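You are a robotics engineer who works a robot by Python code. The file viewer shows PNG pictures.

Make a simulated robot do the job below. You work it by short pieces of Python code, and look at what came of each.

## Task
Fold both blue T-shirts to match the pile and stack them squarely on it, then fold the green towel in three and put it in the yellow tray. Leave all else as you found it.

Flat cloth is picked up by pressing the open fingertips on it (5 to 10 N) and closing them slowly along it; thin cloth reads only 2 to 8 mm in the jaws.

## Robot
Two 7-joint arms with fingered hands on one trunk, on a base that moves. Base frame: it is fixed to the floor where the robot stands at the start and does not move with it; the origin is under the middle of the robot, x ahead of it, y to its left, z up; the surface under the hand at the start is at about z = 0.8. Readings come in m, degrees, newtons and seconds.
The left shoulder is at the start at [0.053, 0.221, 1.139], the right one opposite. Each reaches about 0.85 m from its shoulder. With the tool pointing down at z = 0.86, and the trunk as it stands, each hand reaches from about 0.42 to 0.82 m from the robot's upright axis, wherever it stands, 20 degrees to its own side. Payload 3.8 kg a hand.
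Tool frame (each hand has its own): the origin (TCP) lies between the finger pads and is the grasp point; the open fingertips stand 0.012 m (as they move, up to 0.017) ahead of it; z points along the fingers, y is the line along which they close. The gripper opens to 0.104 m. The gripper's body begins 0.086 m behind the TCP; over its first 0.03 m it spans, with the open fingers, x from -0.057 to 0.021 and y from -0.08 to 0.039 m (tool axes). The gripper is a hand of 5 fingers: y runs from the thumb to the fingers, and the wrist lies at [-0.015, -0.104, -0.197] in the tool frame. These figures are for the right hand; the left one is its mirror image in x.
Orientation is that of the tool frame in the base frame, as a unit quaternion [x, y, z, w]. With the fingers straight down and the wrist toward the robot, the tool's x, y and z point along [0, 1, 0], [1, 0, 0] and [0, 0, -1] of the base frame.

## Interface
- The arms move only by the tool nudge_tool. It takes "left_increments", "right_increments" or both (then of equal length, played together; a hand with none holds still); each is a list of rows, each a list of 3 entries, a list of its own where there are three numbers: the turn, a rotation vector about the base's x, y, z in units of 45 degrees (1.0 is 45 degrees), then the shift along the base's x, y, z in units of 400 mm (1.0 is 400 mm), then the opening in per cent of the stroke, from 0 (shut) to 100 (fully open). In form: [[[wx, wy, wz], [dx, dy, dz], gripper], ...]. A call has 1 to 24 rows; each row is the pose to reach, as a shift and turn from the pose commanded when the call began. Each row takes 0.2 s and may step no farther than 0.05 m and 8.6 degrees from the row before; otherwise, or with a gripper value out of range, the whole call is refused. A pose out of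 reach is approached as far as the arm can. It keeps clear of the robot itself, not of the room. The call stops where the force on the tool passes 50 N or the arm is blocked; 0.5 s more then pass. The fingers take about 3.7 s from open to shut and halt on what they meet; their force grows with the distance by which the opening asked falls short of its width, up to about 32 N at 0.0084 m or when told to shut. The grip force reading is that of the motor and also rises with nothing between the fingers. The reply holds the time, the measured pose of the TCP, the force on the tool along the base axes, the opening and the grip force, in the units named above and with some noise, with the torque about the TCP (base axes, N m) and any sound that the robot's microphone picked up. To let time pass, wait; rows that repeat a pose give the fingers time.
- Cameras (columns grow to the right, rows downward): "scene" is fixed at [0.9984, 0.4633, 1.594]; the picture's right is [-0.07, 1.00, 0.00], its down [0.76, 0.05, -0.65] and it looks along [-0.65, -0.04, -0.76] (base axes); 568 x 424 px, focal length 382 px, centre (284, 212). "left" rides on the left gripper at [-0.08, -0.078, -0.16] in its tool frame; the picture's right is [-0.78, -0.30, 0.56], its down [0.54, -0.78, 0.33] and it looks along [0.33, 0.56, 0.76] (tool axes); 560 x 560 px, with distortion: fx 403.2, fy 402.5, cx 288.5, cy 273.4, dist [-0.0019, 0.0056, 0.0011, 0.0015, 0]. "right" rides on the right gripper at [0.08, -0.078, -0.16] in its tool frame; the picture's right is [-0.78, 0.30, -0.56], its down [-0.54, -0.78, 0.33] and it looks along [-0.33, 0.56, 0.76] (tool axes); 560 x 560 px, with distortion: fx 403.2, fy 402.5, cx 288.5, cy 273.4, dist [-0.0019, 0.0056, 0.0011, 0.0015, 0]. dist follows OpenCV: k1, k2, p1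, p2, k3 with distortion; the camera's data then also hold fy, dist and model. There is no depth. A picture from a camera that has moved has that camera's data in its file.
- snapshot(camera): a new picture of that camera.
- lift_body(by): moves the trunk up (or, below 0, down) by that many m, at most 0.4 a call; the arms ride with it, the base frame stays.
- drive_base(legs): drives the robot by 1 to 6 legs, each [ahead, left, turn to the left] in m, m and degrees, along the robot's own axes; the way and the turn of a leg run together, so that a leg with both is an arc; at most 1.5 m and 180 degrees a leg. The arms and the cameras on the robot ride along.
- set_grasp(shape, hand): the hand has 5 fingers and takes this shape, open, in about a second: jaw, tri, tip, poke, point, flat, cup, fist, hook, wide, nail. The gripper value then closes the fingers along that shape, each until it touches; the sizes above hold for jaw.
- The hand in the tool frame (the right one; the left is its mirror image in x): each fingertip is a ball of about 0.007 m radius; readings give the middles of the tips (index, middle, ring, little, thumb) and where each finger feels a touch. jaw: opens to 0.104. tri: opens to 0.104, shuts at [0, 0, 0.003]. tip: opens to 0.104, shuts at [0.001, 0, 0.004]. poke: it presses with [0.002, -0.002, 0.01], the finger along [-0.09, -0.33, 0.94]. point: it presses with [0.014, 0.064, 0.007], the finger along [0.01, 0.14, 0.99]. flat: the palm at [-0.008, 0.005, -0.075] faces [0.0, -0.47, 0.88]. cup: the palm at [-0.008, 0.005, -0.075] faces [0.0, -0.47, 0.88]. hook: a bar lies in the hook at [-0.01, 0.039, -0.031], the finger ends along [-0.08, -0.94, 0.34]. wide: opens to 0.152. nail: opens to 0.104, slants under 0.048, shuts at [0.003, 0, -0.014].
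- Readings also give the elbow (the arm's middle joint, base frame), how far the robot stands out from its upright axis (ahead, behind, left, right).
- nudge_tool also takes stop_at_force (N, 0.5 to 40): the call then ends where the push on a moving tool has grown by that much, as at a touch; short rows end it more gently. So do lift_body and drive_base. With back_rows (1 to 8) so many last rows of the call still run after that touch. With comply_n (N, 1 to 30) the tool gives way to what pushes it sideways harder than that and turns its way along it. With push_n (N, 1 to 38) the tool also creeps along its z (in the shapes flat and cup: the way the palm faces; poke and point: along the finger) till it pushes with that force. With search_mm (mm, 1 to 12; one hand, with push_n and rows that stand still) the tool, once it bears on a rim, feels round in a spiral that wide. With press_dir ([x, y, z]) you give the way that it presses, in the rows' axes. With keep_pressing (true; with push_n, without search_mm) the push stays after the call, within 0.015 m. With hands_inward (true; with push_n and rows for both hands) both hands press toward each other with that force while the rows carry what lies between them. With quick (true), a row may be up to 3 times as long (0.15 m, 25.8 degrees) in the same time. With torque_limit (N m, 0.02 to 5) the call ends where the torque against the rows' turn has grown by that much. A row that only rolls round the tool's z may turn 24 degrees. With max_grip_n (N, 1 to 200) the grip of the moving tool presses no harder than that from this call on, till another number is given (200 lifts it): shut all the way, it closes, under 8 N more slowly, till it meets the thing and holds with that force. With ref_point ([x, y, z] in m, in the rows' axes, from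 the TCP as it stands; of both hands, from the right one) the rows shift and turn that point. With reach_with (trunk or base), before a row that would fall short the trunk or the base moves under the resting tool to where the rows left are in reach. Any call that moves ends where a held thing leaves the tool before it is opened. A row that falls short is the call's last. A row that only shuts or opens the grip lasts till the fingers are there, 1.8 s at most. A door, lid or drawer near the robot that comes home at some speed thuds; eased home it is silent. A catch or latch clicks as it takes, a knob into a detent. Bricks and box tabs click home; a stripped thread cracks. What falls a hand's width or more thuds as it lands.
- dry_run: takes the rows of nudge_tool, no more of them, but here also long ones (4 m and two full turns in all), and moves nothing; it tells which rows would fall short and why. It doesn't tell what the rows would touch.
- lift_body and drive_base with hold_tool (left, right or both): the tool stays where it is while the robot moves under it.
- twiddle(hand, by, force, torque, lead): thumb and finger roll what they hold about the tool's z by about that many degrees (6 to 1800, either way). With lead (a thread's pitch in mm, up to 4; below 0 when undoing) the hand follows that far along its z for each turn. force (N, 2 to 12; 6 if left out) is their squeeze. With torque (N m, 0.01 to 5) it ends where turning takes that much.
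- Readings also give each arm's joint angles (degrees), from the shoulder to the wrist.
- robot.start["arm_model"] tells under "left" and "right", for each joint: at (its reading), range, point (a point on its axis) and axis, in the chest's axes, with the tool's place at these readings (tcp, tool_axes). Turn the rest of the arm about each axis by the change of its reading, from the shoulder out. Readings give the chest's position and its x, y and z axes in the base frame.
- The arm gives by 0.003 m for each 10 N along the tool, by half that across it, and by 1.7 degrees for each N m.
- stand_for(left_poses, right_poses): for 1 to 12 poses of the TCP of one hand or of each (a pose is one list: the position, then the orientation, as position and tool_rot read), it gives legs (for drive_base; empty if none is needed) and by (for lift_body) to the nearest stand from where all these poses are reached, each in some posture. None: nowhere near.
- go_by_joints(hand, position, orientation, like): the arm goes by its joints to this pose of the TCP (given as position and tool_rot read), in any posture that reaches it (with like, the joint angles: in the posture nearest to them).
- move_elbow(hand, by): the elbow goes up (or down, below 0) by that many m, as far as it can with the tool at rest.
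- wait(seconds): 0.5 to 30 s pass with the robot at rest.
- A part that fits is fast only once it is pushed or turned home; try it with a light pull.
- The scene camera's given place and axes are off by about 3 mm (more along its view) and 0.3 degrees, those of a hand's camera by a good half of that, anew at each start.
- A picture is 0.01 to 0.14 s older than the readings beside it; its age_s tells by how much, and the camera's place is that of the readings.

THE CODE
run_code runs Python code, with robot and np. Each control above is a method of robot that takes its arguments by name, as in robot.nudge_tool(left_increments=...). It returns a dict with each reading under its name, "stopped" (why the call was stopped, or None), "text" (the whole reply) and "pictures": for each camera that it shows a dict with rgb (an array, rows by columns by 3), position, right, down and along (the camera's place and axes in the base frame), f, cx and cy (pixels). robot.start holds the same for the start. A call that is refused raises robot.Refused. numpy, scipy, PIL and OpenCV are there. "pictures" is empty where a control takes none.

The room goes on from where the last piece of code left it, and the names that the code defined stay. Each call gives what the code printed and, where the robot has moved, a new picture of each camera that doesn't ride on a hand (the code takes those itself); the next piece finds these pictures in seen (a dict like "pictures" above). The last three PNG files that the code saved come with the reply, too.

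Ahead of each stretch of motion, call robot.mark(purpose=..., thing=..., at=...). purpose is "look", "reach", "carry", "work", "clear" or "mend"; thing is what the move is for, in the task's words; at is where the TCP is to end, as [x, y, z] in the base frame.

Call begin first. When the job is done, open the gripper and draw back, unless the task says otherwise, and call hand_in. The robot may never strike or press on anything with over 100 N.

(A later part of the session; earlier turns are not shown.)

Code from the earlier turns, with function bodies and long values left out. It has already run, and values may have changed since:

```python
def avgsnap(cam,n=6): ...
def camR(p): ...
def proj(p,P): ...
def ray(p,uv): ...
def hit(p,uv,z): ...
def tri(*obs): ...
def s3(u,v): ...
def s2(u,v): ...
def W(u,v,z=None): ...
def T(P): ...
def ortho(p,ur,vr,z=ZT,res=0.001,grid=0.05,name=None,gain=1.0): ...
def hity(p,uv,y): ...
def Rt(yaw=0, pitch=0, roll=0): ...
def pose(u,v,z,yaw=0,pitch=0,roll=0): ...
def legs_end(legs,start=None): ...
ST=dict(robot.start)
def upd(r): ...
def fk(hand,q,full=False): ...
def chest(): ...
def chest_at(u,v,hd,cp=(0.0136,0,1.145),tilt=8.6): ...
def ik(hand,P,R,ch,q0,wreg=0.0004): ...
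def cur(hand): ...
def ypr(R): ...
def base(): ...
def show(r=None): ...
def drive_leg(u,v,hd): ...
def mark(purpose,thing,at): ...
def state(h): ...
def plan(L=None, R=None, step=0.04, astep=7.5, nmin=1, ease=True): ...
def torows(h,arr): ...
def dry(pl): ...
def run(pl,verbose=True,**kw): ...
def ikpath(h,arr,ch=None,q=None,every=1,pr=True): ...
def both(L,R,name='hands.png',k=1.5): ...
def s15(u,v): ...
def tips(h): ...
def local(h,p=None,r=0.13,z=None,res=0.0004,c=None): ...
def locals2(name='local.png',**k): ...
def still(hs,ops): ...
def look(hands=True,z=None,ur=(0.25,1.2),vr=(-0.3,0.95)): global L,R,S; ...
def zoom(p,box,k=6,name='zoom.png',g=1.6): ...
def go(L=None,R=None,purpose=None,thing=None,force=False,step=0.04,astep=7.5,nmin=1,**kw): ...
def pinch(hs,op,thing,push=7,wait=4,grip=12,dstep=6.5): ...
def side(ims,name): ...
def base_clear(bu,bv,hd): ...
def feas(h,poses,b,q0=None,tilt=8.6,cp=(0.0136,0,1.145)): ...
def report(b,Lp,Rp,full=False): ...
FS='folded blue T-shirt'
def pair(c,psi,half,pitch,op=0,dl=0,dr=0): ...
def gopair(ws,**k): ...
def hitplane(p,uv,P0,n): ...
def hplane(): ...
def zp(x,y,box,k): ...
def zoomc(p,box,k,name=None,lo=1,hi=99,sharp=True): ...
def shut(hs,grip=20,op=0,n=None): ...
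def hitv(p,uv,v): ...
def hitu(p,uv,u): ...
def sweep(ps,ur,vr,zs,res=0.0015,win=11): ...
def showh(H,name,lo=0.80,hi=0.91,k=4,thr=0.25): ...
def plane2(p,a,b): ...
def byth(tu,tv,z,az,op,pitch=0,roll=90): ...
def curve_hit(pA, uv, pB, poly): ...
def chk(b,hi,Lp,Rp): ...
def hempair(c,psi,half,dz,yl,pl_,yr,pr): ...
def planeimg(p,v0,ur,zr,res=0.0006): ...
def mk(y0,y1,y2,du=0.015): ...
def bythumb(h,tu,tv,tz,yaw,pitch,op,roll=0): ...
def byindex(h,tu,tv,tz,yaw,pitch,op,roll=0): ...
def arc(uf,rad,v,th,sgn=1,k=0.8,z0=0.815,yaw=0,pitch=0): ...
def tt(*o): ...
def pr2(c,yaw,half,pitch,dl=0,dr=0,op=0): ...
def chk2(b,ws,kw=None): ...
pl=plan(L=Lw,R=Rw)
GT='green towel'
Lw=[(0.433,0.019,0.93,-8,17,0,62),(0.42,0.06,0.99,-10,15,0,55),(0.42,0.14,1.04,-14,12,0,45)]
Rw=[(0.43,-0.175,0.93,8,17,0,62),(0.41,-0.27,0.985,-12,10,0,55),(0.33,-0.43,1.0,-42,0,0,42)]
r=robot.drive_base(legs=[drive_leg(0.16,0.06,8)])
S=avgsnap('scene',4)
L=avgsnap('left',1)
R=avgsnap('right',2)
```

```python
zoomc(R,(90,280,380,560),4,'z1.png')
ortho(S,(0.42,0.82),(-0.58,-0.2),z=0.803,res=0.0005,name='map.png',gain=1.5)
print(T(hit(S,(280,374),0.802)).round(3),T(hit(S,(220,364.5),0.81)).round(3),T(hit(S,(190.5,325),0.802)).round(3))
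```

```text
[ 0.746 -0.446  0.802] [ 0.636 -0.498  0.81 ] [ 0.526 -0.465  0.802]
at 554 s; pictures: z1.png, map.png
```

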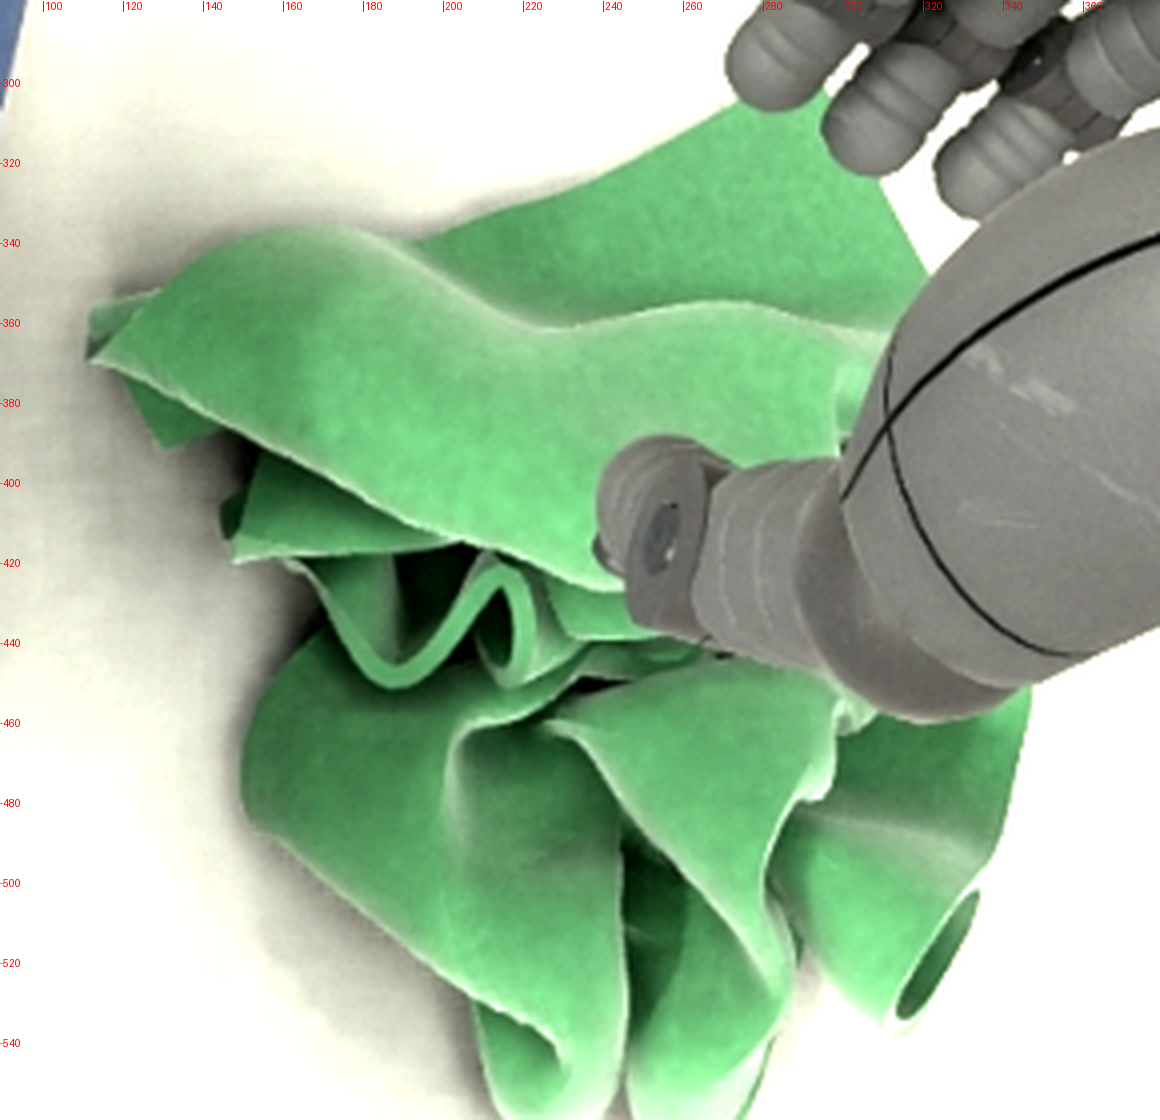

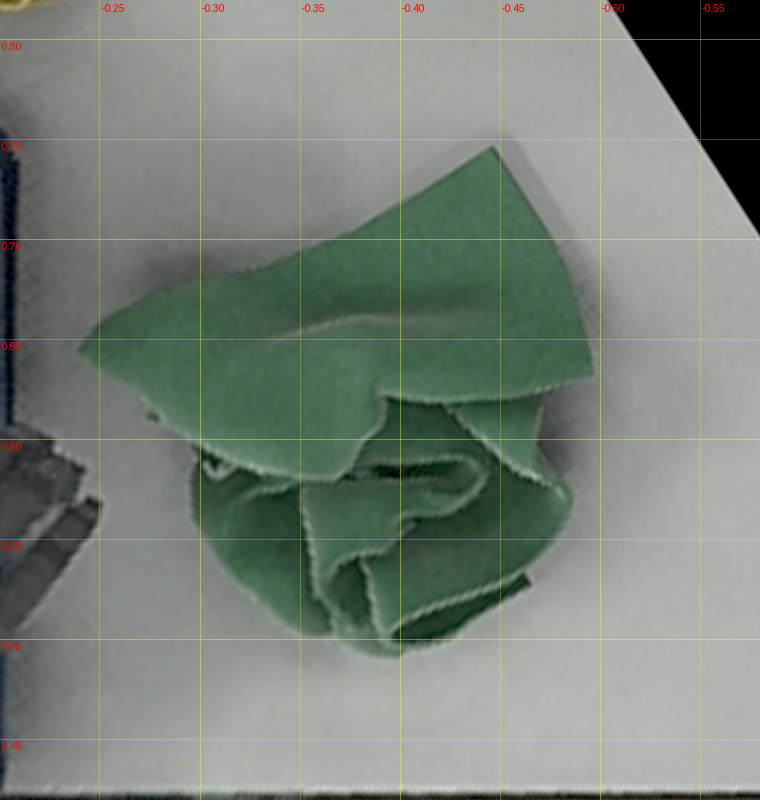

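```python
print(T(hit(R,(131,390),0.803)).round(3), T(tri((R,(112,368)),(S,(292,274.5)))[0]).round(3))
Rw=[(0.69,-0.40,0.92,0,0,0,40),(0.708,-0.438,0.85,18,0,0,38)]
go(R=Rw,purpose='reach',thing=GT)
R=avgsnap('right',2)
ortho(R,(0.6,0.82),(-0.55,-0.3),z=0.802,res=0.0004,name='map.png',gain=1.2)
zoomc(R,(0,100,560,560),2,'z1.png')
```

```text
[ 0.641 -0.285  0.803] [ 0.654 -0.26   0.841]
stopped: None [('stops so far', 1)]
t 555.9 base [0.159 0.06  7.7  ] trunk [-0.309, 0.148] out [0.55, 0.37, 0.55, 0.65]
left [0.555 0.267 1.039] [ 3.3 12.   0. ] F [-0.7 -0.   0.8] gap 0.0471 gf 0.0 q [ 79  70 -81 142  37 -75  74] el [0.24 0.56 1.21]
right [ 0.707 -0.438  0.851] [18.1 -0.   0. ] F [-0.3  0.4  0.3] gap 0.0403 gf 0.0 q [ 22  72 -30  67  99 -42 -36] el [ 0.3  -0.42  1.14]
at 556 s; pictures: scene, map.png, z1.png
```

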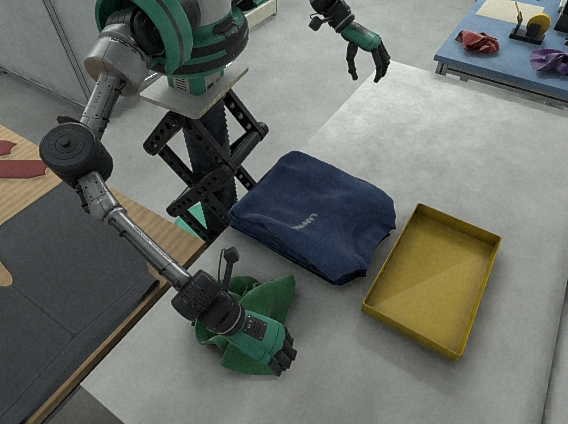

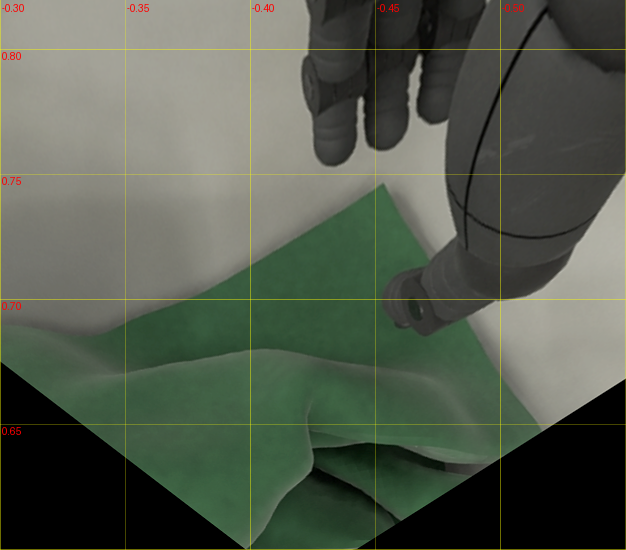

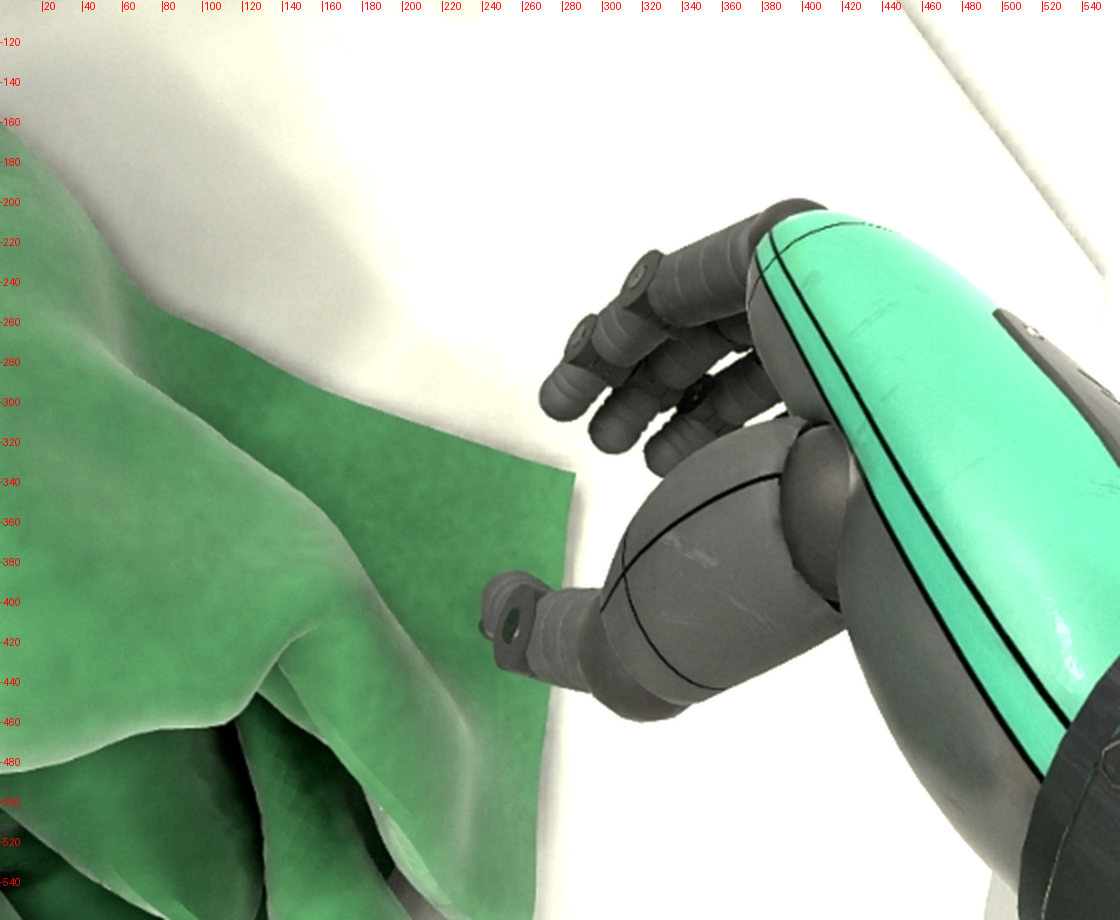

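```python
go(R=[(0.706,-0.445,0.815,20,0,0,36)],purpose='reach',thing=GT,step=0.02)
pinch(['right'],36,GT,push=7,wait=4,grip=20)
R=avgsnap('right',2);zoomc(R,(0,100,560,560),2,'z1.png')
```

```text
stopped: None [('stops so far', 1)]
t 556.8 base [0.159 0.06  7.7  ] trunk [-0.309, 0.148] out [0.55, 0.37, 0.55, 0.66]
left [0.555 0.266 1.039] [ 3.3 11.9 -0. ] F [-0.6 -0.1  0.6] gap 0.0471 gf 0.1 q [ 79  70 -81 142  37 -75  74] el [0.24 0.56 1.21]
right [ 0.706 -0.445  0.815] [19.8 -0.1  0.1] F [-0.2  0.2  0.3] gap 0.0356 gf 0.0 q [ 23  66 -29  59 100 -43 -46] el [ 0.31 -0.41  1.12]
stopped: None [('left_mean force', [-0.41, -0.42, 0.82]), ('right_mean force', [-0.3, 0.37, 5.62]), ('stops so far', 1)]
t 560.1 base [0.159 0.06  7.7  ] trunk [-0.309, 0.148] out [0.54, 0.37, 0.55, 0.66]
left [0.554 0.267 1.039] [ 3.3 12.   0. ] F [-0.5  0.3  0.7] gap 0.0471 gf 0.0 q [ 79  70 -81 142  37 -75  75] el [0.24 0.56 1.21]
right [ 0.707 -0.445  0.81 ] [19.7  0.4 -0.1] F [-0.6  0.9  8.6] gap 0.0099 gf 20.4 q [ 23  65 -29  58 100 -43 -47] el [ 0.32 -0.4   1.11]
at 560 s; pictures: scene, z1.png
```

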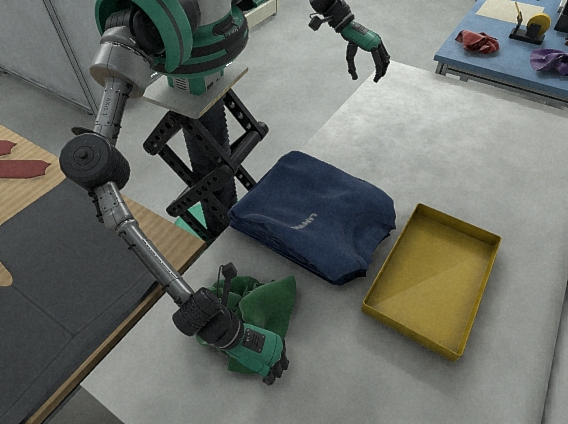

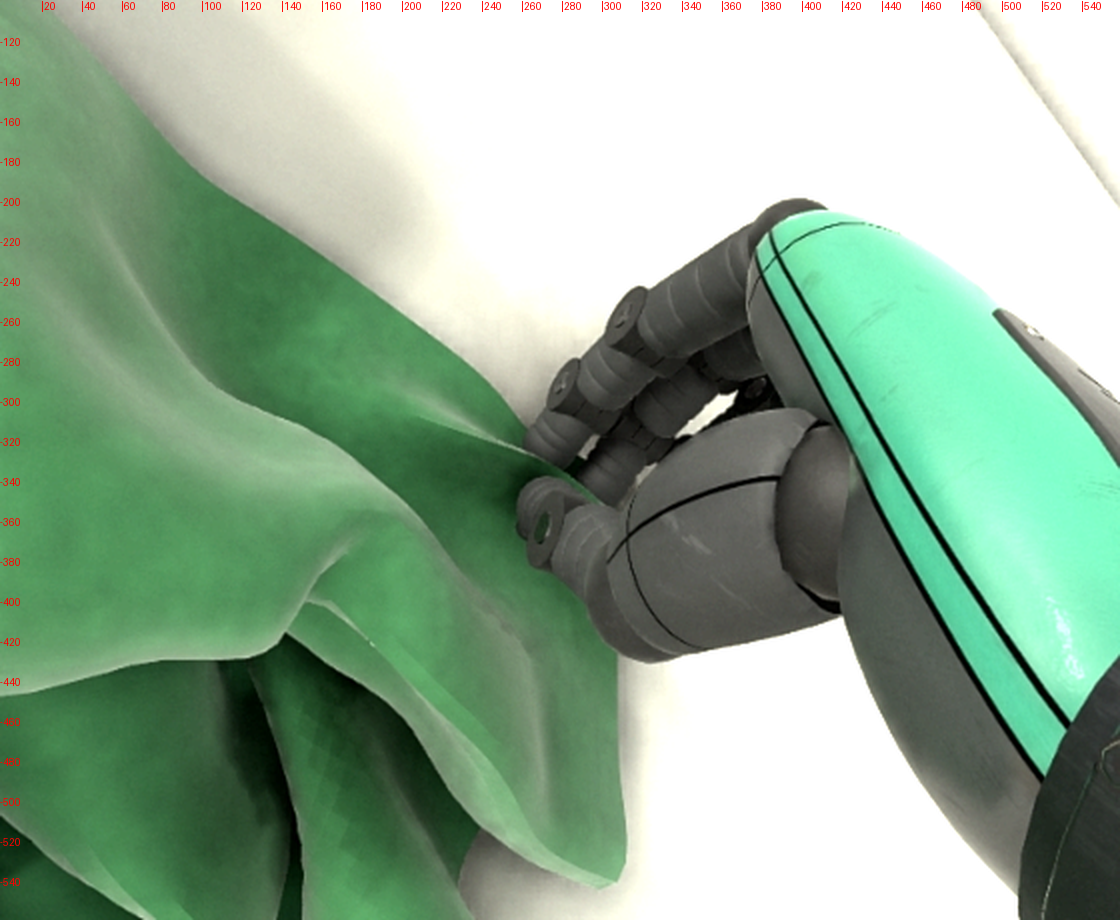

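```python
Rw=[(0.705,-0.443,0.85,20,0,0,0),(0.69,-0.425,1.0,10,15,0,0),(0.675,-0.41,1.2,-5,35,0,0)]
go(R=Rw,purpose='carry',thing=GT,step=0.035)
S=avgsnap('scene',3);R=avgsnap('right',1);L=avgsnap('left',1);both(L,R)
zoomc(S,(160,200,380,424),4,'z1.png')
```

```text
stopped: None [('stops so far', 1)]
t 563.2 base [0.159 0.06  7.7  ] trunk [-0.309, 0.148] out [0.48, 0.37, 0.55, 0.59]
left [0.555 0.267 1.039] [ 3.3 11.9 -0. ] F [-0.6  0.3  0.8] gap 0.0471 gf 0.0 q [ 79  70 -81 142  37 -75  75] el [0.24 0.56 1.21]
right [ 0.674 -0.409  1.195] [-4.8 34.6 -0.1] F [-0.5  0.5 -0.5] gap 0.0062 gf 19.9 q [ 28 138 -45 119 147   9 -20] el [ 0.17 -0.38  1.43]
at 564 s; pictures: scene, hands.png, z1.png
```

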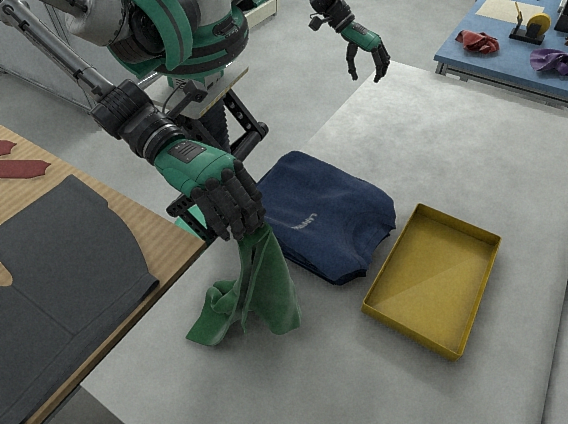

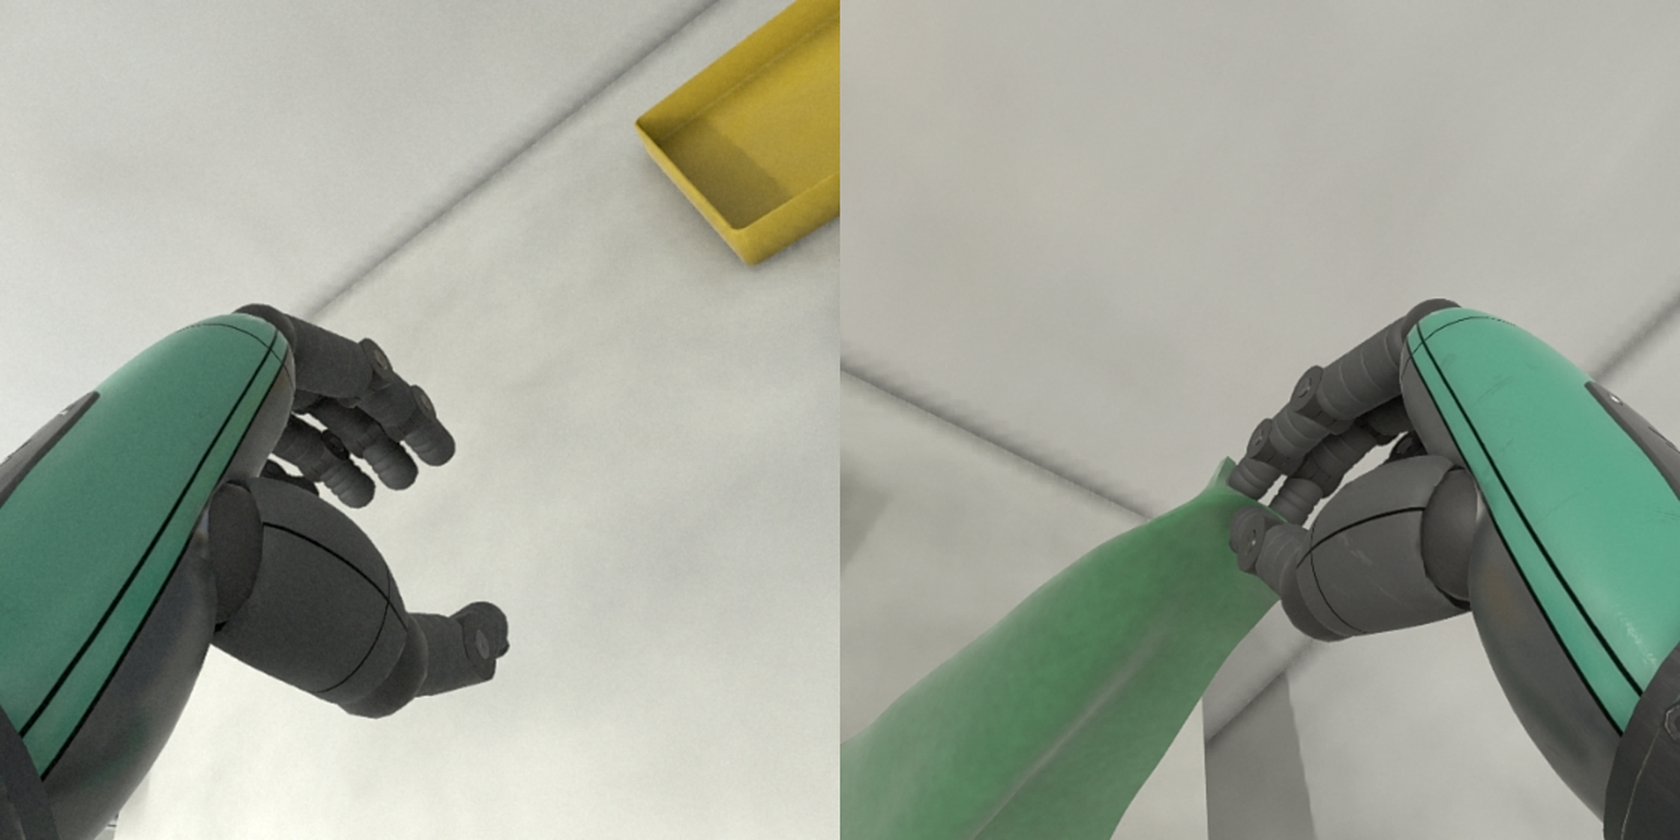

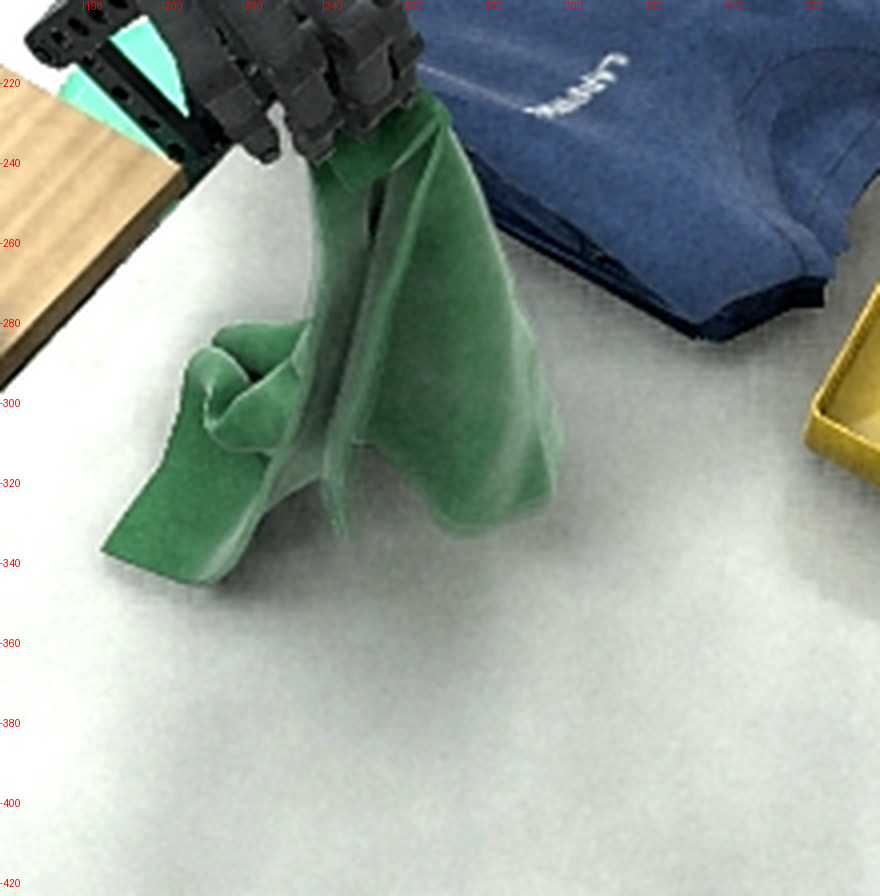

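```python
mark('carry',GT,(0.674,-0.409,1.335))
r=robot.lift_body(by=0.14); upd(r); show(r)
S=avgsnap('scene',3)
zoomc(S,(140,100,380,424),3,'z1.png')
for Rw in ([(0.66,-0.39,1.42,-10,45,0,0),(0.65,-0.36,1.52,-10,55,0,0)],):
    pl=plan(R=Rw); print(dry(pl)); _=ikpath('right',pl['right'])
```

```text
stopped: None [('stops so far', 1)]
t 565.9 base [0.159 0.06  7.7  ] trunk [-0.449, 0.008] out [0.48, 0.37, 0.54, 0.59]
left [0.555 0.267 1.178] [ 3.3 11.9 -0. ] F [-0.4  0.6  0.6] gap 0.0471 gf 0.2 q [ 43  62 -49 139  32 -81  62] el [0.23 0.54 1.28]
right [ 0.673 -0.41   1.333] [-4.6 34.6 -0. ] F [-0.5  0.3 -0.3] gap 0.0062 gf 20.0 q [ 12 144 -42 116 126  16   9] el [ 0.2  -0.35  1.6 ]
[('right hand would fall short', 'row 4, 5, 6 (row 4: joint 2, 5 at its end (1 is at the shoulder); short by 0.041 m and 4.0 degrees; another posture of the arm reaches the last pose; with reach_with the robot looks for a place from which the rows are in reach)')]
right [ 0.67 -0.41  1.35 -6.29 36.98  0.  ] err 0.000 0.0 [ 15 144 -41 119 139  16  -3] [ 0.18 -0.35  1.6 ]
right [ 0.66 -0.4   1.39 -9.09 41.53  0.  ] err 0.000 0.2 [ 23 144 -40 122 161  17 -26] [ 0.15 -0.36  1.6 ]
right [  0.66  -0.39   1.43 -10.    45.75   0.  ] err 0.003 2.2 [ 28 144 -40 124 161  18 -28] [ 0.13 -0.36  1.59]
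right [  0.65  -0.38   1.46 -10.    49.67   0.  ] err 0.005 3.6 [ 33 144 -39 124 161  18 -28] [ 0.12 -0.36  1.58]
right [  0.65  -0.37   1.5  -10.    53.3    0.  ] err 0.007 5.0 [ 36 144 -37 124 161  18 -29] [ 0.11 -0.36  1.58]
right [  0.65  -0.36   1.52 -10.    55.     0.  ] err 0.008 5.7 [ 37 144 -36 124 161  18 -29] [ 0.1  -0.36  1.57]
at 566 s; pictures: scene, z1.png
```

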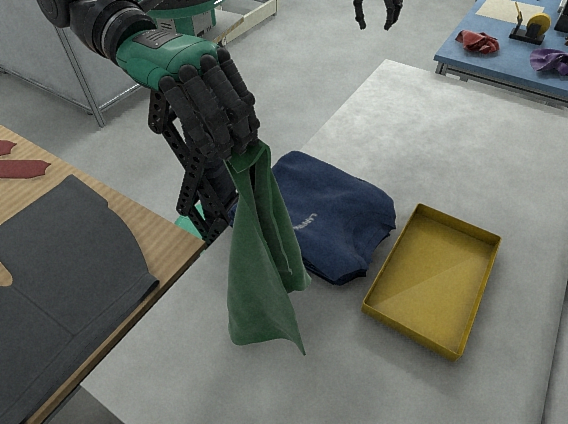

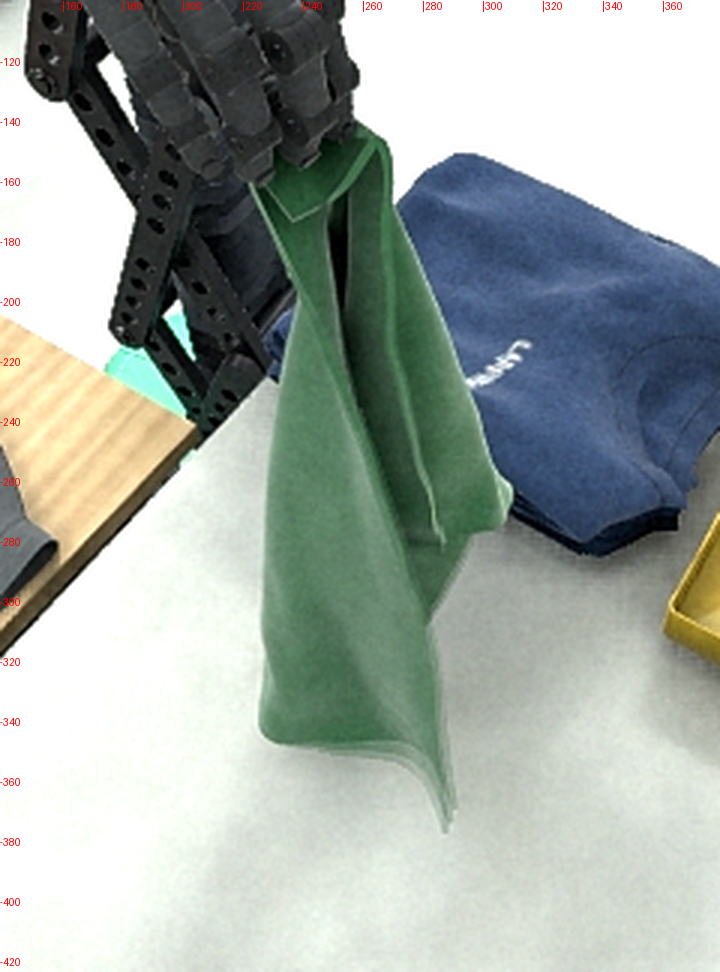

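```python
mark('carry',GT,(0.673,-0.41,1.333))
r=robot.move_elbow(hand='right',by=-0.33); upd(r); show(r)
for Rw in ([(0.665,-0.39,1.41,-8,45,0,0),(0.66,-0.34,1.48,-8,52,0,0)],):
    pl=plan(R=Rw); print(dry(pl)); _=ikpath('right',pl['right'])
S=avgsnap('scene',3)
zoomc(S,(140,100,380,424),3,'z1.png')
```

```text
stopped: None [('right hand out of reach, approached as far as the arm can', 'row 1'), ('stops so far', 1)]
t 567.6 base [0.159 0.06  7.7  ] trunk [-0.449, 0.008] out [0.48, 0.37, 0.54, 0.59]
left [0.555 0.266 1.179] [ 3.4 12.  -0.1] F [-0.5  0.1  0.6] gap 0.0471 gf 0.2 q [ 44  62 -49 139  32 -81  62] el [0.23 0.54 1.28]
right [ 0.674 -0.41   1.335] [-4.7 34.6 -0.2] F [-0.5  0.3 -0.4] gap 0.0062 gf 19.7 q [ 21 136 -42 116 155   9 -28] el [ 0.17 -0.38  1.57]
[('right hand would fall short', 'row 5, 6 (row 5: joint 2, 5 at its end (1 is at the shoulder); short by 0.024 m and 1.0 degrees; another posture of the arm reaches the last pose; with reach_with the robot looks for a place from which the rows are in reach)')]
right [ 0.67 -0.41  1.35 -5.68 37.04 -0.14] err 0.000 0.0 [ 22 137 -42 118 156  11 -27] [ 0.17 -0.38  1.57]
right [ 0.67 -0.4   1.38 -7.37 41.58 -0.04] err 0.000 0.0 [ 24 141 -41 121 158  16 -26] [ 0.15 -0.37  1.58]
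right [ 0.66 -0.39  1.41 -8.   45.42  0.  ] err 0.000 0.0 [ 26 144 -39 123 161  18 -27] [ 0.14 -0.36  1.59]
right [ 0.66 -0.37  1.44 -8.   48.57  0.  ] err 0.002 1.6 [ 29 144 -38 125 161  19 -28] [ 0.13 -0.36  1.59]
right [ 0.66 -0.35  1.47 -8.   51.04  0.  ] err 0.005 3.6 [ 31 144 -36 126 161  20 -28] [ 0.12 -0.36  1.58]
right [ 0.66 -0.34  1.48 -8.   52.    0.  ] err 0.007 4.8 [ 32 144 -35 127 161  21 -27] [ 0.12 -0.36  1.58]
at 568 s; pictures: scene, z1.png
```

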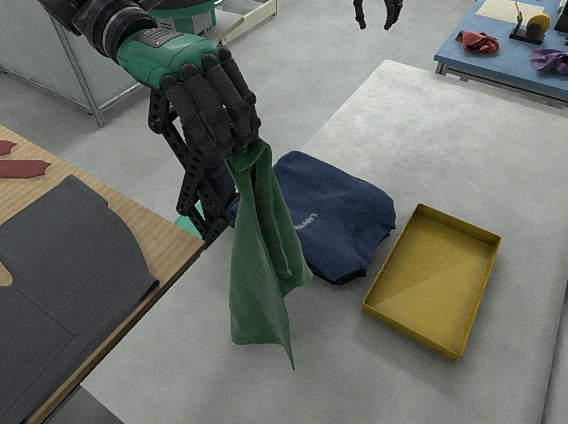

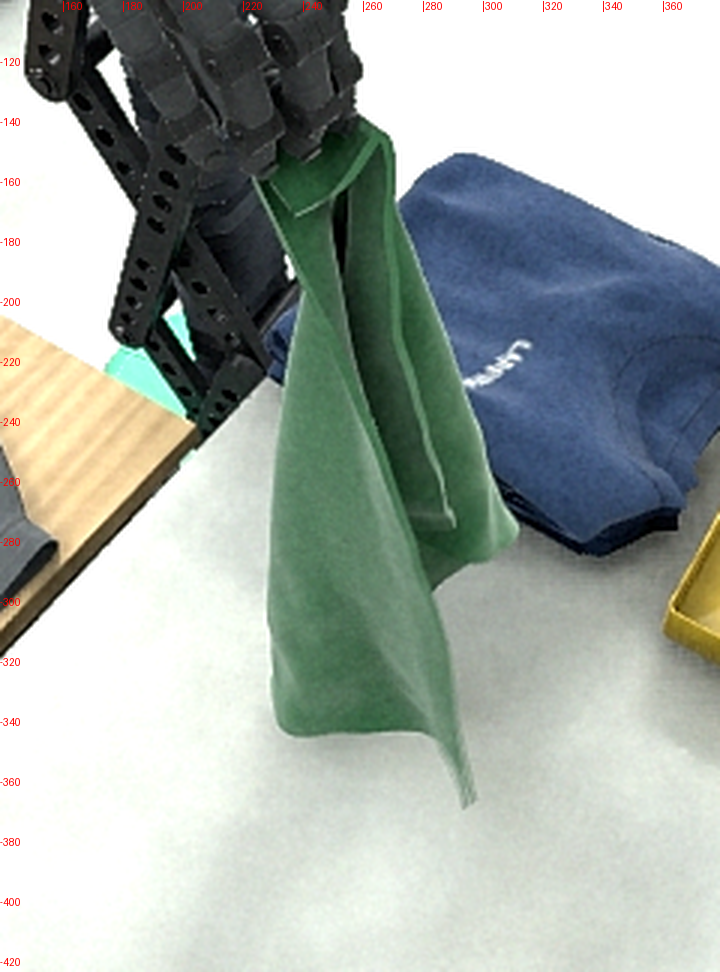

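```python
for Rw in ([(0.69,-0.40,1.36,-5,10,0,0)],[(0.72,-0.38,1.38,0,15,0,0)],[(0.70,-0.37,1.47,-5,25,0,0)]):
    pl=plan(R=Rw); print(Rw,dry(pl)); _=ikpath('right',pl['right'])
```

```text
[(0.69, -0.4, 1.36, -5, 10, 0, 0)] [('every row is in reach', '')]
right [ 0.68 -0.41  1.34 -4.74 31.52 -0.17] err 0.000 0.0 [ 17 138 -39 115 157   6 -26] [ 0.18 -0.37  1.58]
right [ 0.68 -0.41  1.34 -4.81 25.37 -0.12] err 0.000 0.0 [ 12 142 -35 110 160  -2 -23] [ 0.2  -0.35  1.6 ]
right [ 0.68 -0.4   1.35 -4.89 19.22 -0.07] err 0.000 0.0 [  8 144 -31 105 154 -11 -14] [ 0.21 -0.34  1.61]
right [ 0.69 -0.4   1.36 -4.96 13.07 -0.02] err 0.000 0.0 [  4 144 -26  99 151 -21  -9] [ 0.23 -0.34  1.61]
right [ 0.69 -0.4   1.36 -5.   10.    0.  ] err 0.000 0.0 [  2 144 -24  96 151 -26  -8] [ 0.24 -0.34  1.61]
[(0.72, -0.38, 1.38, 0, 15, 0, 0)] [('every row is in reach', '')]
right [ 0.68 -0.4   1.34 -3.92 31.33 -0.17] err 0.000 0.0 [ 17 138 -37 113 157   4 -26] [ 0.19 -0.37  1.58]
right [ 0.7  -0.39  1.36 -2.35 24.8  -0.1 ] err 0.000 0.0 [  9 141 -30 106 160  -6 -23] [ 0.21 -0.36  1.6 ]
right [ 0.71 -0.39  1.37 -0.78 18.27 -0.03] err 0.000 0.0 [  2 143 -24  98 161 -17 -20] [ 0.24 -0.34  1.61]
right [ 0.72 -0.38  1.38  0.   15.    0.  ] err 0.000 0.0 [ -1 144 -20  93 161 -23 -19] [ 0.25 -0.34  1.61]
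[(0.7, -0.37, 1.47, -5, 25, 0, 0)] [('every row is in reach', '')]
right [ 0.68 -0.4   1.35 -4.74 33.4  -0.18] err 0.000 0.0 [ 19 139 -39 115 157   7 -26] [ 0.18 -0.37  1.58]
right [ 0.68 -0.39  1.39 -4.81 31.   -0.12] err 0.000 0.0 [ 23 135 -32 112  85 -10  46] [ 0.17 -0.38  1.57]
right [ 0.69 -0.38  1.42 -4.89 28.6  -0.07] err 0.000 0.0 [ 25 130 -24 108  98 -23  31] [ 0.17 -0.4   1.55]
right [ 0.7  -0.37  1.45 -4.96 26.2  -0.02] err 0.000 0.0 [ 21 129 -15 102 105 -31  25] [ 0.19 -0.4   1.55]
right [ 0.7  -0.37  1.47 -5.   25.    0.  ] err 0.000 0.0 [ 18 129 -10  99 108 -35  23] [ 0.2  -0.39  1.56]
at 571 s; pictures: scene
```

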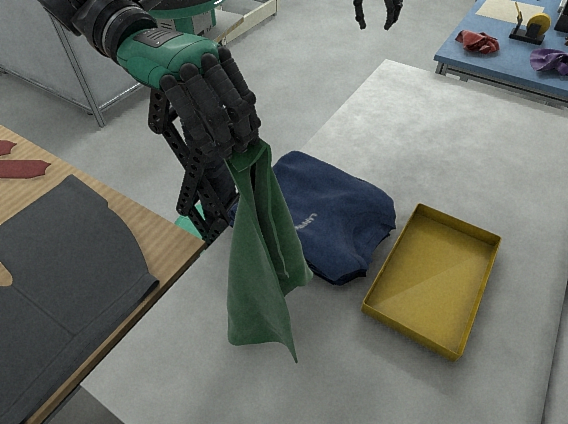

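```python
go(R=[(0.70,-0.37,1.485,-5,25,0,0)],purpose='carry',thing=GT,step=0.025)
r=robot.move_elbow(hand='right',by=-0.2); upd(r); show(r)
S=avgsnap('scene',3)
zoomc(S,(140,0,400,380),3,'z1.png')
```

```text
stopped: None [('stops so far', 1)]
t 574.8 base [0.159 0.06  7.7  ] trunk [-0.449, 0.008] out [0.52, 0.37, 0.54, 0.55]
left [0.555 0.266 1.179] [ 3.3 12.   0. ] F [-0.4 -0.2  0.8] gap 0.0471 gf 0.1 q [ 44  61 -49 139  32 -81  62] el [0.23 0.54 1.28]
right [ 0.7   -0.37   1.485] [-4.8 25.2  0.2] F [-0.2  0.1 -0.4] gap 0.0059 gf 20.2 q [ 13 144 -17  97 136 -25   7] el [ 0.19 -0.34  1.61]
stopped: None [('stops so far', 1)]
t 577.3 base [0.159 0.06  7.7  ] trunk [-0.449, 0.008] out [0.52, 0.37, 0.54, 0.57]
left [0.555 0.266 1.179] [ 3.4 12.  -0.1] F [-0.5 -0.1  0.7] gap 0.0471 gf 0.1 q [ 44  61 -49 139  32 -81  62] el [0.23 0.54 1.28]
right [ 0.7   -0.37   1.485] [-4.9 25.   0.4] F [-0.3  0.4 -0.3] gap 0.0059 gf 19.7 q [-21  96  58  97  77 -68  23] el [ 0.27 -0.44  1.42]
at 577 s; pictures: scene, z1.png
```

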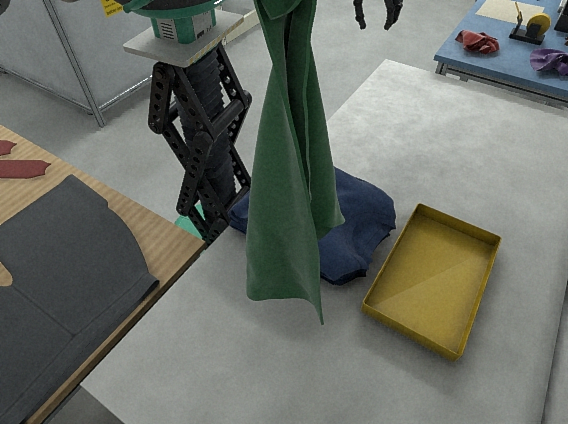

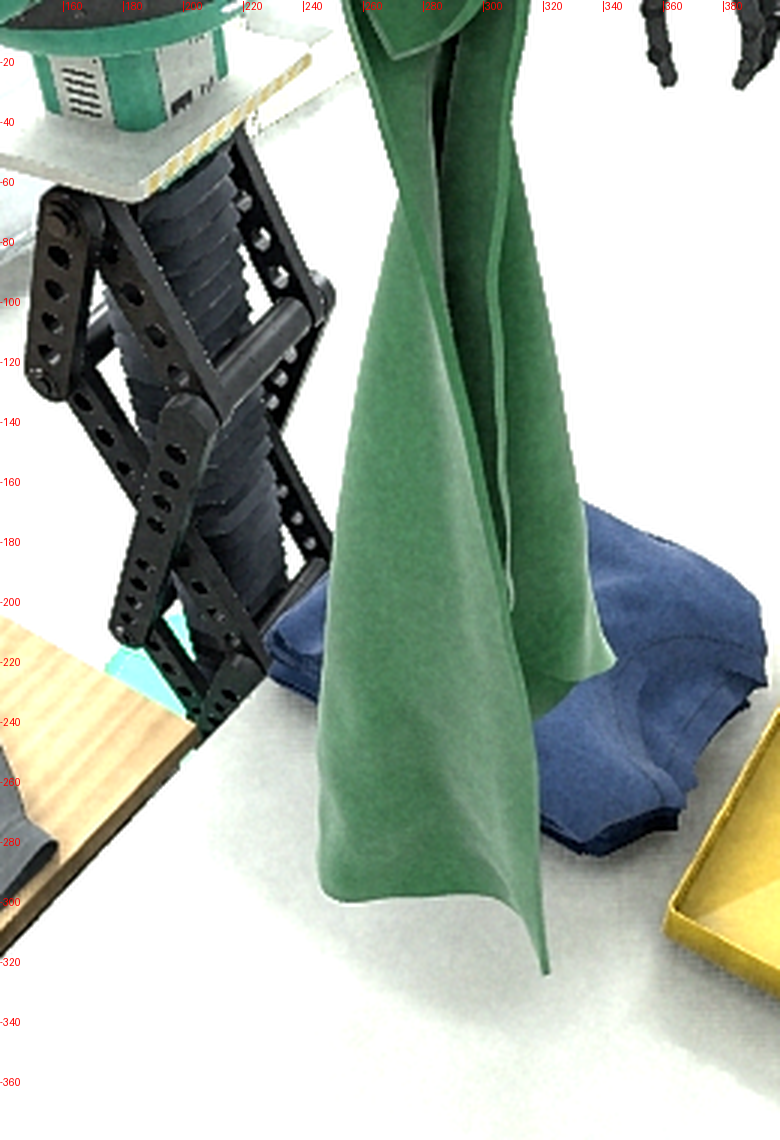

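```python
def ray(p,uv):
    o=np.array(p['position'],float); q=hit(p,uv,0.0); d=q-o; return T(o),T(o+d/np.linalg.norm(d))-T(o)
def trioff(obs):
    A=np.zeros((3,3));b=np.zeros(3)
    for tcp,uv in obs:
        o,d=ray(S,uv); o=o-np.array(tcp); M=np.eye(3)-np.outer(d,d); A+=M;b+=M@o
    x=np.linalg.solve(A,b)
    return x.round(3),np.linalg.norm(x).round(3)
t1=(0.674,-0.41,1.335);t2=(0.70,-0.37,1.485)
for nm,a,b_ in [('E',(294,367),(321,324)),('fold',(232,344),(248,298)),('D',(289,277),(309,203)),('bulge',(310,277),(344,221))]:
    print(nm,trioff([(t1,a),(t2,b_)]))
```

```text
Traceback (most recent call last):
  File "code211", line 2, in ray
    o=np.array(p['position'],float); q=hit(p,uv,0.0); d=q-o; return T(o),T(o+d/np.linalg.norm(d))-T(o)
                                       ~~~^^^^^^^^^^
  File "code2", line 24, in hit
    d=ray(p,uv); return p['position']+d*(z-p['position'][2])/d[2]
  File "code211", line 2, in ray
    o=np.array(p['position'],float); q=hit(p,uv,0.0); d=q-o; return T(o),T(o+d/np.linalg.norm(d))-T(o)
                                       ~~~^^^^^^^^^^
  File "code2", line 24, in hit
    d=ray(p,uv); return p['position']+d*(z-p['position'][2])/d[2]
RecursionError: maximum recursion depth exceeded
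at 577 s; pictures: none, as the robot has not moved
```

```python
import cv2
def ray(p,uv):
    fx=p['f'];fy=p.get('fy',fx) or fx
    K=np.array([[fx,0,p['cx']],[0,fy,p['cy']],[0,0,1.0]])
    dist=p.get('dist',None)
    dist=np.zeros(5) if dist is None else np.array(dist,float)
    x,y=cv2.undistortPoints(np.array([[uv]],float),K,dist)[0,0]
    d=x*np.array(p['right'],float)+y*np.array(p['down'],float)+np.array(p['along'],float)
    return d/np.linalg.norm(d)
print(proj(S,hit(S,(100,300),0.8)),proj(R,np.array(R['position'])+0.3*ray(R,(40,500))), T(hit(S,(280,374),0.802)).round(3))
def trioff(obs):
    A=np.zeros((3,3));b=np.zeros(3)
    for tcp,uv in obs:
        o=T(np.array(S['position']))-np.array(tcp); d=T(ray(S,uv)); M=np.eye(3)-np.outer(d,d); A+=M;b+=M@o
    x=np.linalg.solve(A,b)
    return x.round(3),np.linalg.norm(x).round(3)
for nm,a,b_ in [('E',(294,367),(321,324)),('fold',(232,344),(248,298)),('D',(289,277),(309,203)),('bulge',(310,277),(344,221))]:
    print(nm,trioff([(t1,a),(t2,b_)]))
```

```text
[ 99.97032422 299.99879128] [ 39.98341226 500.03903948] [ 0.746 -0.446  0.802]
E (array([ 0.094, -0.019, -0.497]), np.float64(0.506))
fold (array([-0.029, -0.054, -0.478]), np.float64(0.482))
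D (array([ 0.039,  0.029, -0.276]), np.float64(0.28))
bulge (array([ 0.054,  0.104, -0.375]), np.float64(0.393))
at 577 s; pictures: none, as the robot has not moved
```

```python
def rel(b,a,l):
    h=np.radians(b[2]); return (b[0]+a*np.cos(h)-l*np.sin(h), b[1]+a*np.sin(h)+l*np.cos(h))
b=base()
u1,v1=rel(b,0.636,0.045); ul,vl=rel(b,0.42,0.32)
Rw=[(0.71,-0.33,1.545,-3,35,0,0),(0.76,-0.10,1.56,8,45,0,0),(u1,v1,1.555,20.7,48,0,0)]
Lw=[(0.55,0.29,1.18,0,11,0,44),(0.54,0.37,1.19,-12,5,0,42),(ul,vl,1.2,-22,0,0,40)]
pl=plan(L=Lw,R=Rw); print(dry(pl)); _=ikpath('right',pl['right'],every=2)
print(base_clear(0.14,0.42,5))
```

```text
[('right hand would fall short', 'row 14, 15, 16, 17 (row 14: joint 2 at its end (1 is at the shoulder); short by 0.01 m and 0.0 degrees; another posture of the arm reaches the last pose; with reach_with the robot looks for a place from which the rows are in reach)')]
right [ 0.7  -0.36  1.5  -4.54 27.62  0.28] err 0.000 0.0 [-21  97  59  97  76 -67  24] [ 0.27 -0.44  1.43]
right [ 0.71 -0.31  1.55 -2.13 36.69  0.  ] err 0.000 0.0 [-21 101  60 100  72 -60  32] [ 0.27 -0.43  1.45]
right [ 0.73 -0.24  1.56  1.39 40.99  0.  ] err 0.000 0.0 [-25 107  60 104  67 -54  43] [ 0.29 -0.42  1.47]
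right [ 0.75 -0.17  1.56  4.92 43.54  0.  ] err 0.000 0.0 [-29 116  61 104  63 -50  54] [ 0.31 -0.4   1.5 ]
right [ 0.76 -0.09  1.56  8.39 45.15  0.  ] err 0.000 0.0 [-33 125  63 103  59 -48  63] [ 0.34 -0.37  1.53]
right [ 0.77 -0.02  1.56 11.78 46.33  0.  ] err 0.000 0.0 [-37 135  65  99  55 -47  71] [ 0.36 -0.33  1.55]
right [ 0.78  0.06  1.56 15.09 47.27  0.  ] err 0.000 0.0 [-46 144  73  93  51 -49  73] [ 0.4  -0.28  1.55]
right [ 0.78  0.13  1.56 18.33 47.86  0.  ] err 0.029 6.6 [-62 144  90  94  40 -47  71] [ 0.44 -0.28  1.5 ]
right [ 0.78  0.19  1.56 20.7  48.    0.  ] err 0.061 11.6 [-63 144  88  96  35 -40  76] [ 0.44 -0.28  1.49]
(np.float64(0.156), np.float64(0.139))
at 578 s; pictures: scene
```

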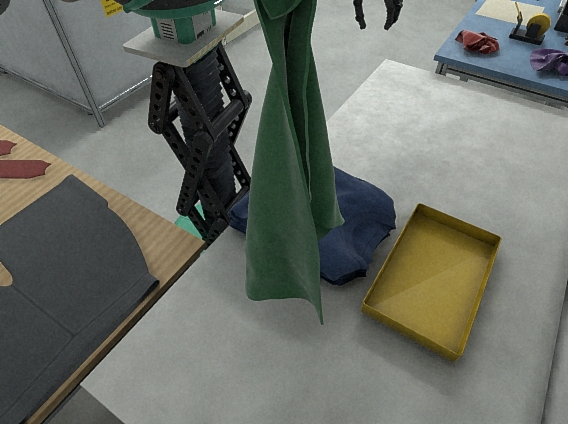

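```python
ch=chest()
q0=np.array(ST['right_joint angles'],float)
x=fk('right',q0); print(x)
def tcp_of(h,q,ch):
    x=fk(h,q); return T(ch[0]+ch[1]@x[0]), ch[1]@x[1]
print(tcp_of('right',q0,ch)[0])
qa=ik('right',W(0.71,-0.35,1.56),Rt(-3,35,0),ch,q0)[0]; print(qa.round())
for tgt in [(u1,v1,1.56,20.7,48),(0.76,0.0,1.57,12,45)]:
  for qs in ([110,45,-55,95,45,-70,55],[90,30,-20,90,30,-70,30],[70,40,0,95,40,-70,40]):
    res=ik('right',W(*tgt[:3]),Rt(tgt[3],tgt[4],0),ch,np.array(qs,float)); qb=res[0]
    P=np.array([tcp_of('right',qa+(qb-qa)*t,ch)[0] for t in np.linspace(0,1,9)])
    print(qb.round(),round(res[1],4),T(res[3]).round(2)); print(P.T.round(2))
```

```text
(array([ 0.51368963, -0.49365703,  0.10655688]), array([[ 0.21011868,  0.8851696 ,  0.41503794],
       [ 0.97769128, -0.19270834, -0.08410086],
       [ 0.00549163,  0.42339057, -0.90595736]]))
[ 0.69966434 -0.37028989  1.48484794]
[-20. 101.  61.  94.  76. -62.  24.]
[105.  15. -69.  76.  33. -60.  55.] 0.0 [ 0.48 -0.17  1.46]
[[ 0.71  0.7   0.72  0.76  0.82  0.86  0.87  0.84  0.78]
 [-0.35 -0.44 -0.48 -0.44 -0.34 -0.21 -0.06  0.08  0.19]
 [ 1.56  1.51  1.44  1.38  1.35  1.37  1.43  1.5   1.56]]
[ 88.   3. -43.  76.  15. -68.  37.] 0.0 [ 0.48 -0.12  1.39]
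[[ 0.71  0.7   0.71  0.75  0.8   0.86  0.88  0.86  0.78]
 [-0.35 -0.46 -0.51 -0.48 -0.4  -0.27 -0.11  0.04  0.19]
 [ 1.56  1.51  1.43  1.35  1.31  1.32  1.38  1.47  1.56]]
[ 86.   1. -40.  76.  13. -68.  35.] 0.0 [ 0.48 -0.11  1.38]
[[ 0.71  0.7   0.71  0.74  0.8   0.86  0.88  0.86  0.78]
 [-0.35 -0.46 -0.51 -0.49 -0.4  -0.27 -0.12  0.04  0.19]
 [ 1.56  1.51  1.43  1.35  1.31  1.32  1.37  1.46  1.56]]
[104.  42. -64.  98.  43. -70.  50.] 0.0 [ 0.44 -0.3   1.45]
[[ 0.71  0.7   0.7   0.73  0.76  0.78  0.79  0.79  0.76]
 [-0.35 -0.41 -0.44 -0.42 -0.36 -0.28 -0.18 -0.09 -0.  ]
 [ 1.56  1.53  1.49  1.45  1.44  1.45  1.48  1.53  1.57]]
[ 83.  26. -33.  98.  26. -82.  32.] 0.0 [ 0.48 -0.24  1.37]
[[ 0.71  0.69  0.69  0.71  0.74  0.78  0.8   0.8   0.76]
 [-0.35 -0.43 -0.46 -0.46 -0.41 -0.33 -0.23 -0.11 -0.  ]
 [ 1.56  1.52  1.47  1.43  1.4   1.4   1.44  1.5   1.57]]
[ 82.  24. -31.  98.  24. -82.  30.] 0.0 [ 0.48 -0.23  1.36]
[[ 0.71  0.69  0.69  0.71  0.74  0.78  0.8   0.8   0.76]
 [-0.35 -0.43 -0.47 -0.46 -0.41 -0.33 -0.23 -0.11 -0.  ]
 [ 1.56  1.52  1.47  1.42  1.4   1.4   1.44  1.5   1.57]]
at 578 s; pictures: none, as the robot has not moved
```

```python
for tgt in [(0.71,-0.35,1.55,-3,35),(0.72,-0.30,1.56,0,38)]:
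  for qs in ([100,82,-63,97,75,-62,25],[70,75,-30,97,70,-65,25],[50,70,-10,97,70,-70,25],[30,70,10,97,70,-70,25]):
    res=ik('right',W(*tgt[:3]),Rt(tgt[3],tgt[4],0),ch,np.array(qs,float)); qb=res[0]
    P=np.array([tcp_of('right',q0+(qb-q0)*t,ch)[0] for t in np.linspace(0,1,7)])
    print(qb.round(),round(res[1],4),T(res[3]).round(2), 'v',P[:,1].round(2),'z',P[:,2].round(2))
```

```text
[106.  80. -60.  96.  69. -69.  22.] 0.0 [ 0.3  -0.43  1.41] v [-0.37 -0.4  -0.41 -0.41 -0.39 -0.37 -0.35] z [1.48 1.49 1.49 1.49 1.5  1.52 1.55]
[ 81.  75. -29.  96.  62. -76.  19.] 0.0 [ 0.32 -0.42  1.39] v [-0.37 -0.4  -0.42 -0.42 -0.41 -0.38 -0.35] z [1.48 1.49 1.49 1.49 1.5  1.52 1.55]
[ 73.  68. -16.  96.  57. -81.  16.] 0.0 [ 0.35 -0.41  1.37] v [-0.37 -0.41 -0.43 -0.44 -0.42 -0.39 -0.35] z [1.48 1.49 1.48 1.48 1.49 1.51 1.55]
[ 70.  64. -10.  96.  53. -84.  14.] 0.0 [ 0.36 -0.4   1.36] v [-0.37 -0.42 -0.44 -0.44 -0.43 -0.39 -0.35] z [1.48 1.49 1.48 1.48 1.49 1.51 1.55]
[106.  77. -60.  99.  66. -67.  27.] 0.0 [ 0.31 -0.43  1.42] v [-0.37 -0.4  -0.4  -0.39 -0.37 -0.33 -0.3 ] z [1.48 1.49 1.48 1.49 1.5  1.52 1.56]
[ 83.  70. -31.  99.  59. -75.  23.] 0.0 [ 0.34 -0.41  1.39] v [-0.37 -0.4  -0.42 -0.41 -0.38 -0.35 -0.3 ] z [1.48 1.49 1.48 1.48 1.49 1.52 1.56]
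[ 75.  64. -18.  99.  54. -80.  19.] 0.0 [ 0.37 -0.4   1.37] v [-0.37 -0.41 -0.43 -0.42 -0.4  -0.35 -0.3 ] z [1.48 1.48 1.48 1.48 1.49 1.51 1.56]
[ 72.  59. -12.  99.  50. -84.  17.] 0.0 [ 0.38 -0.39  1.36] v [-0.37 -0.42 -0.44 -0.43 -0.4  -0.36 -0.3 ] z [1.48 1.48 1.47 1.47 1.48 1.51 1.56]
at 578 s; pictures: none, as the robot has not moved
```

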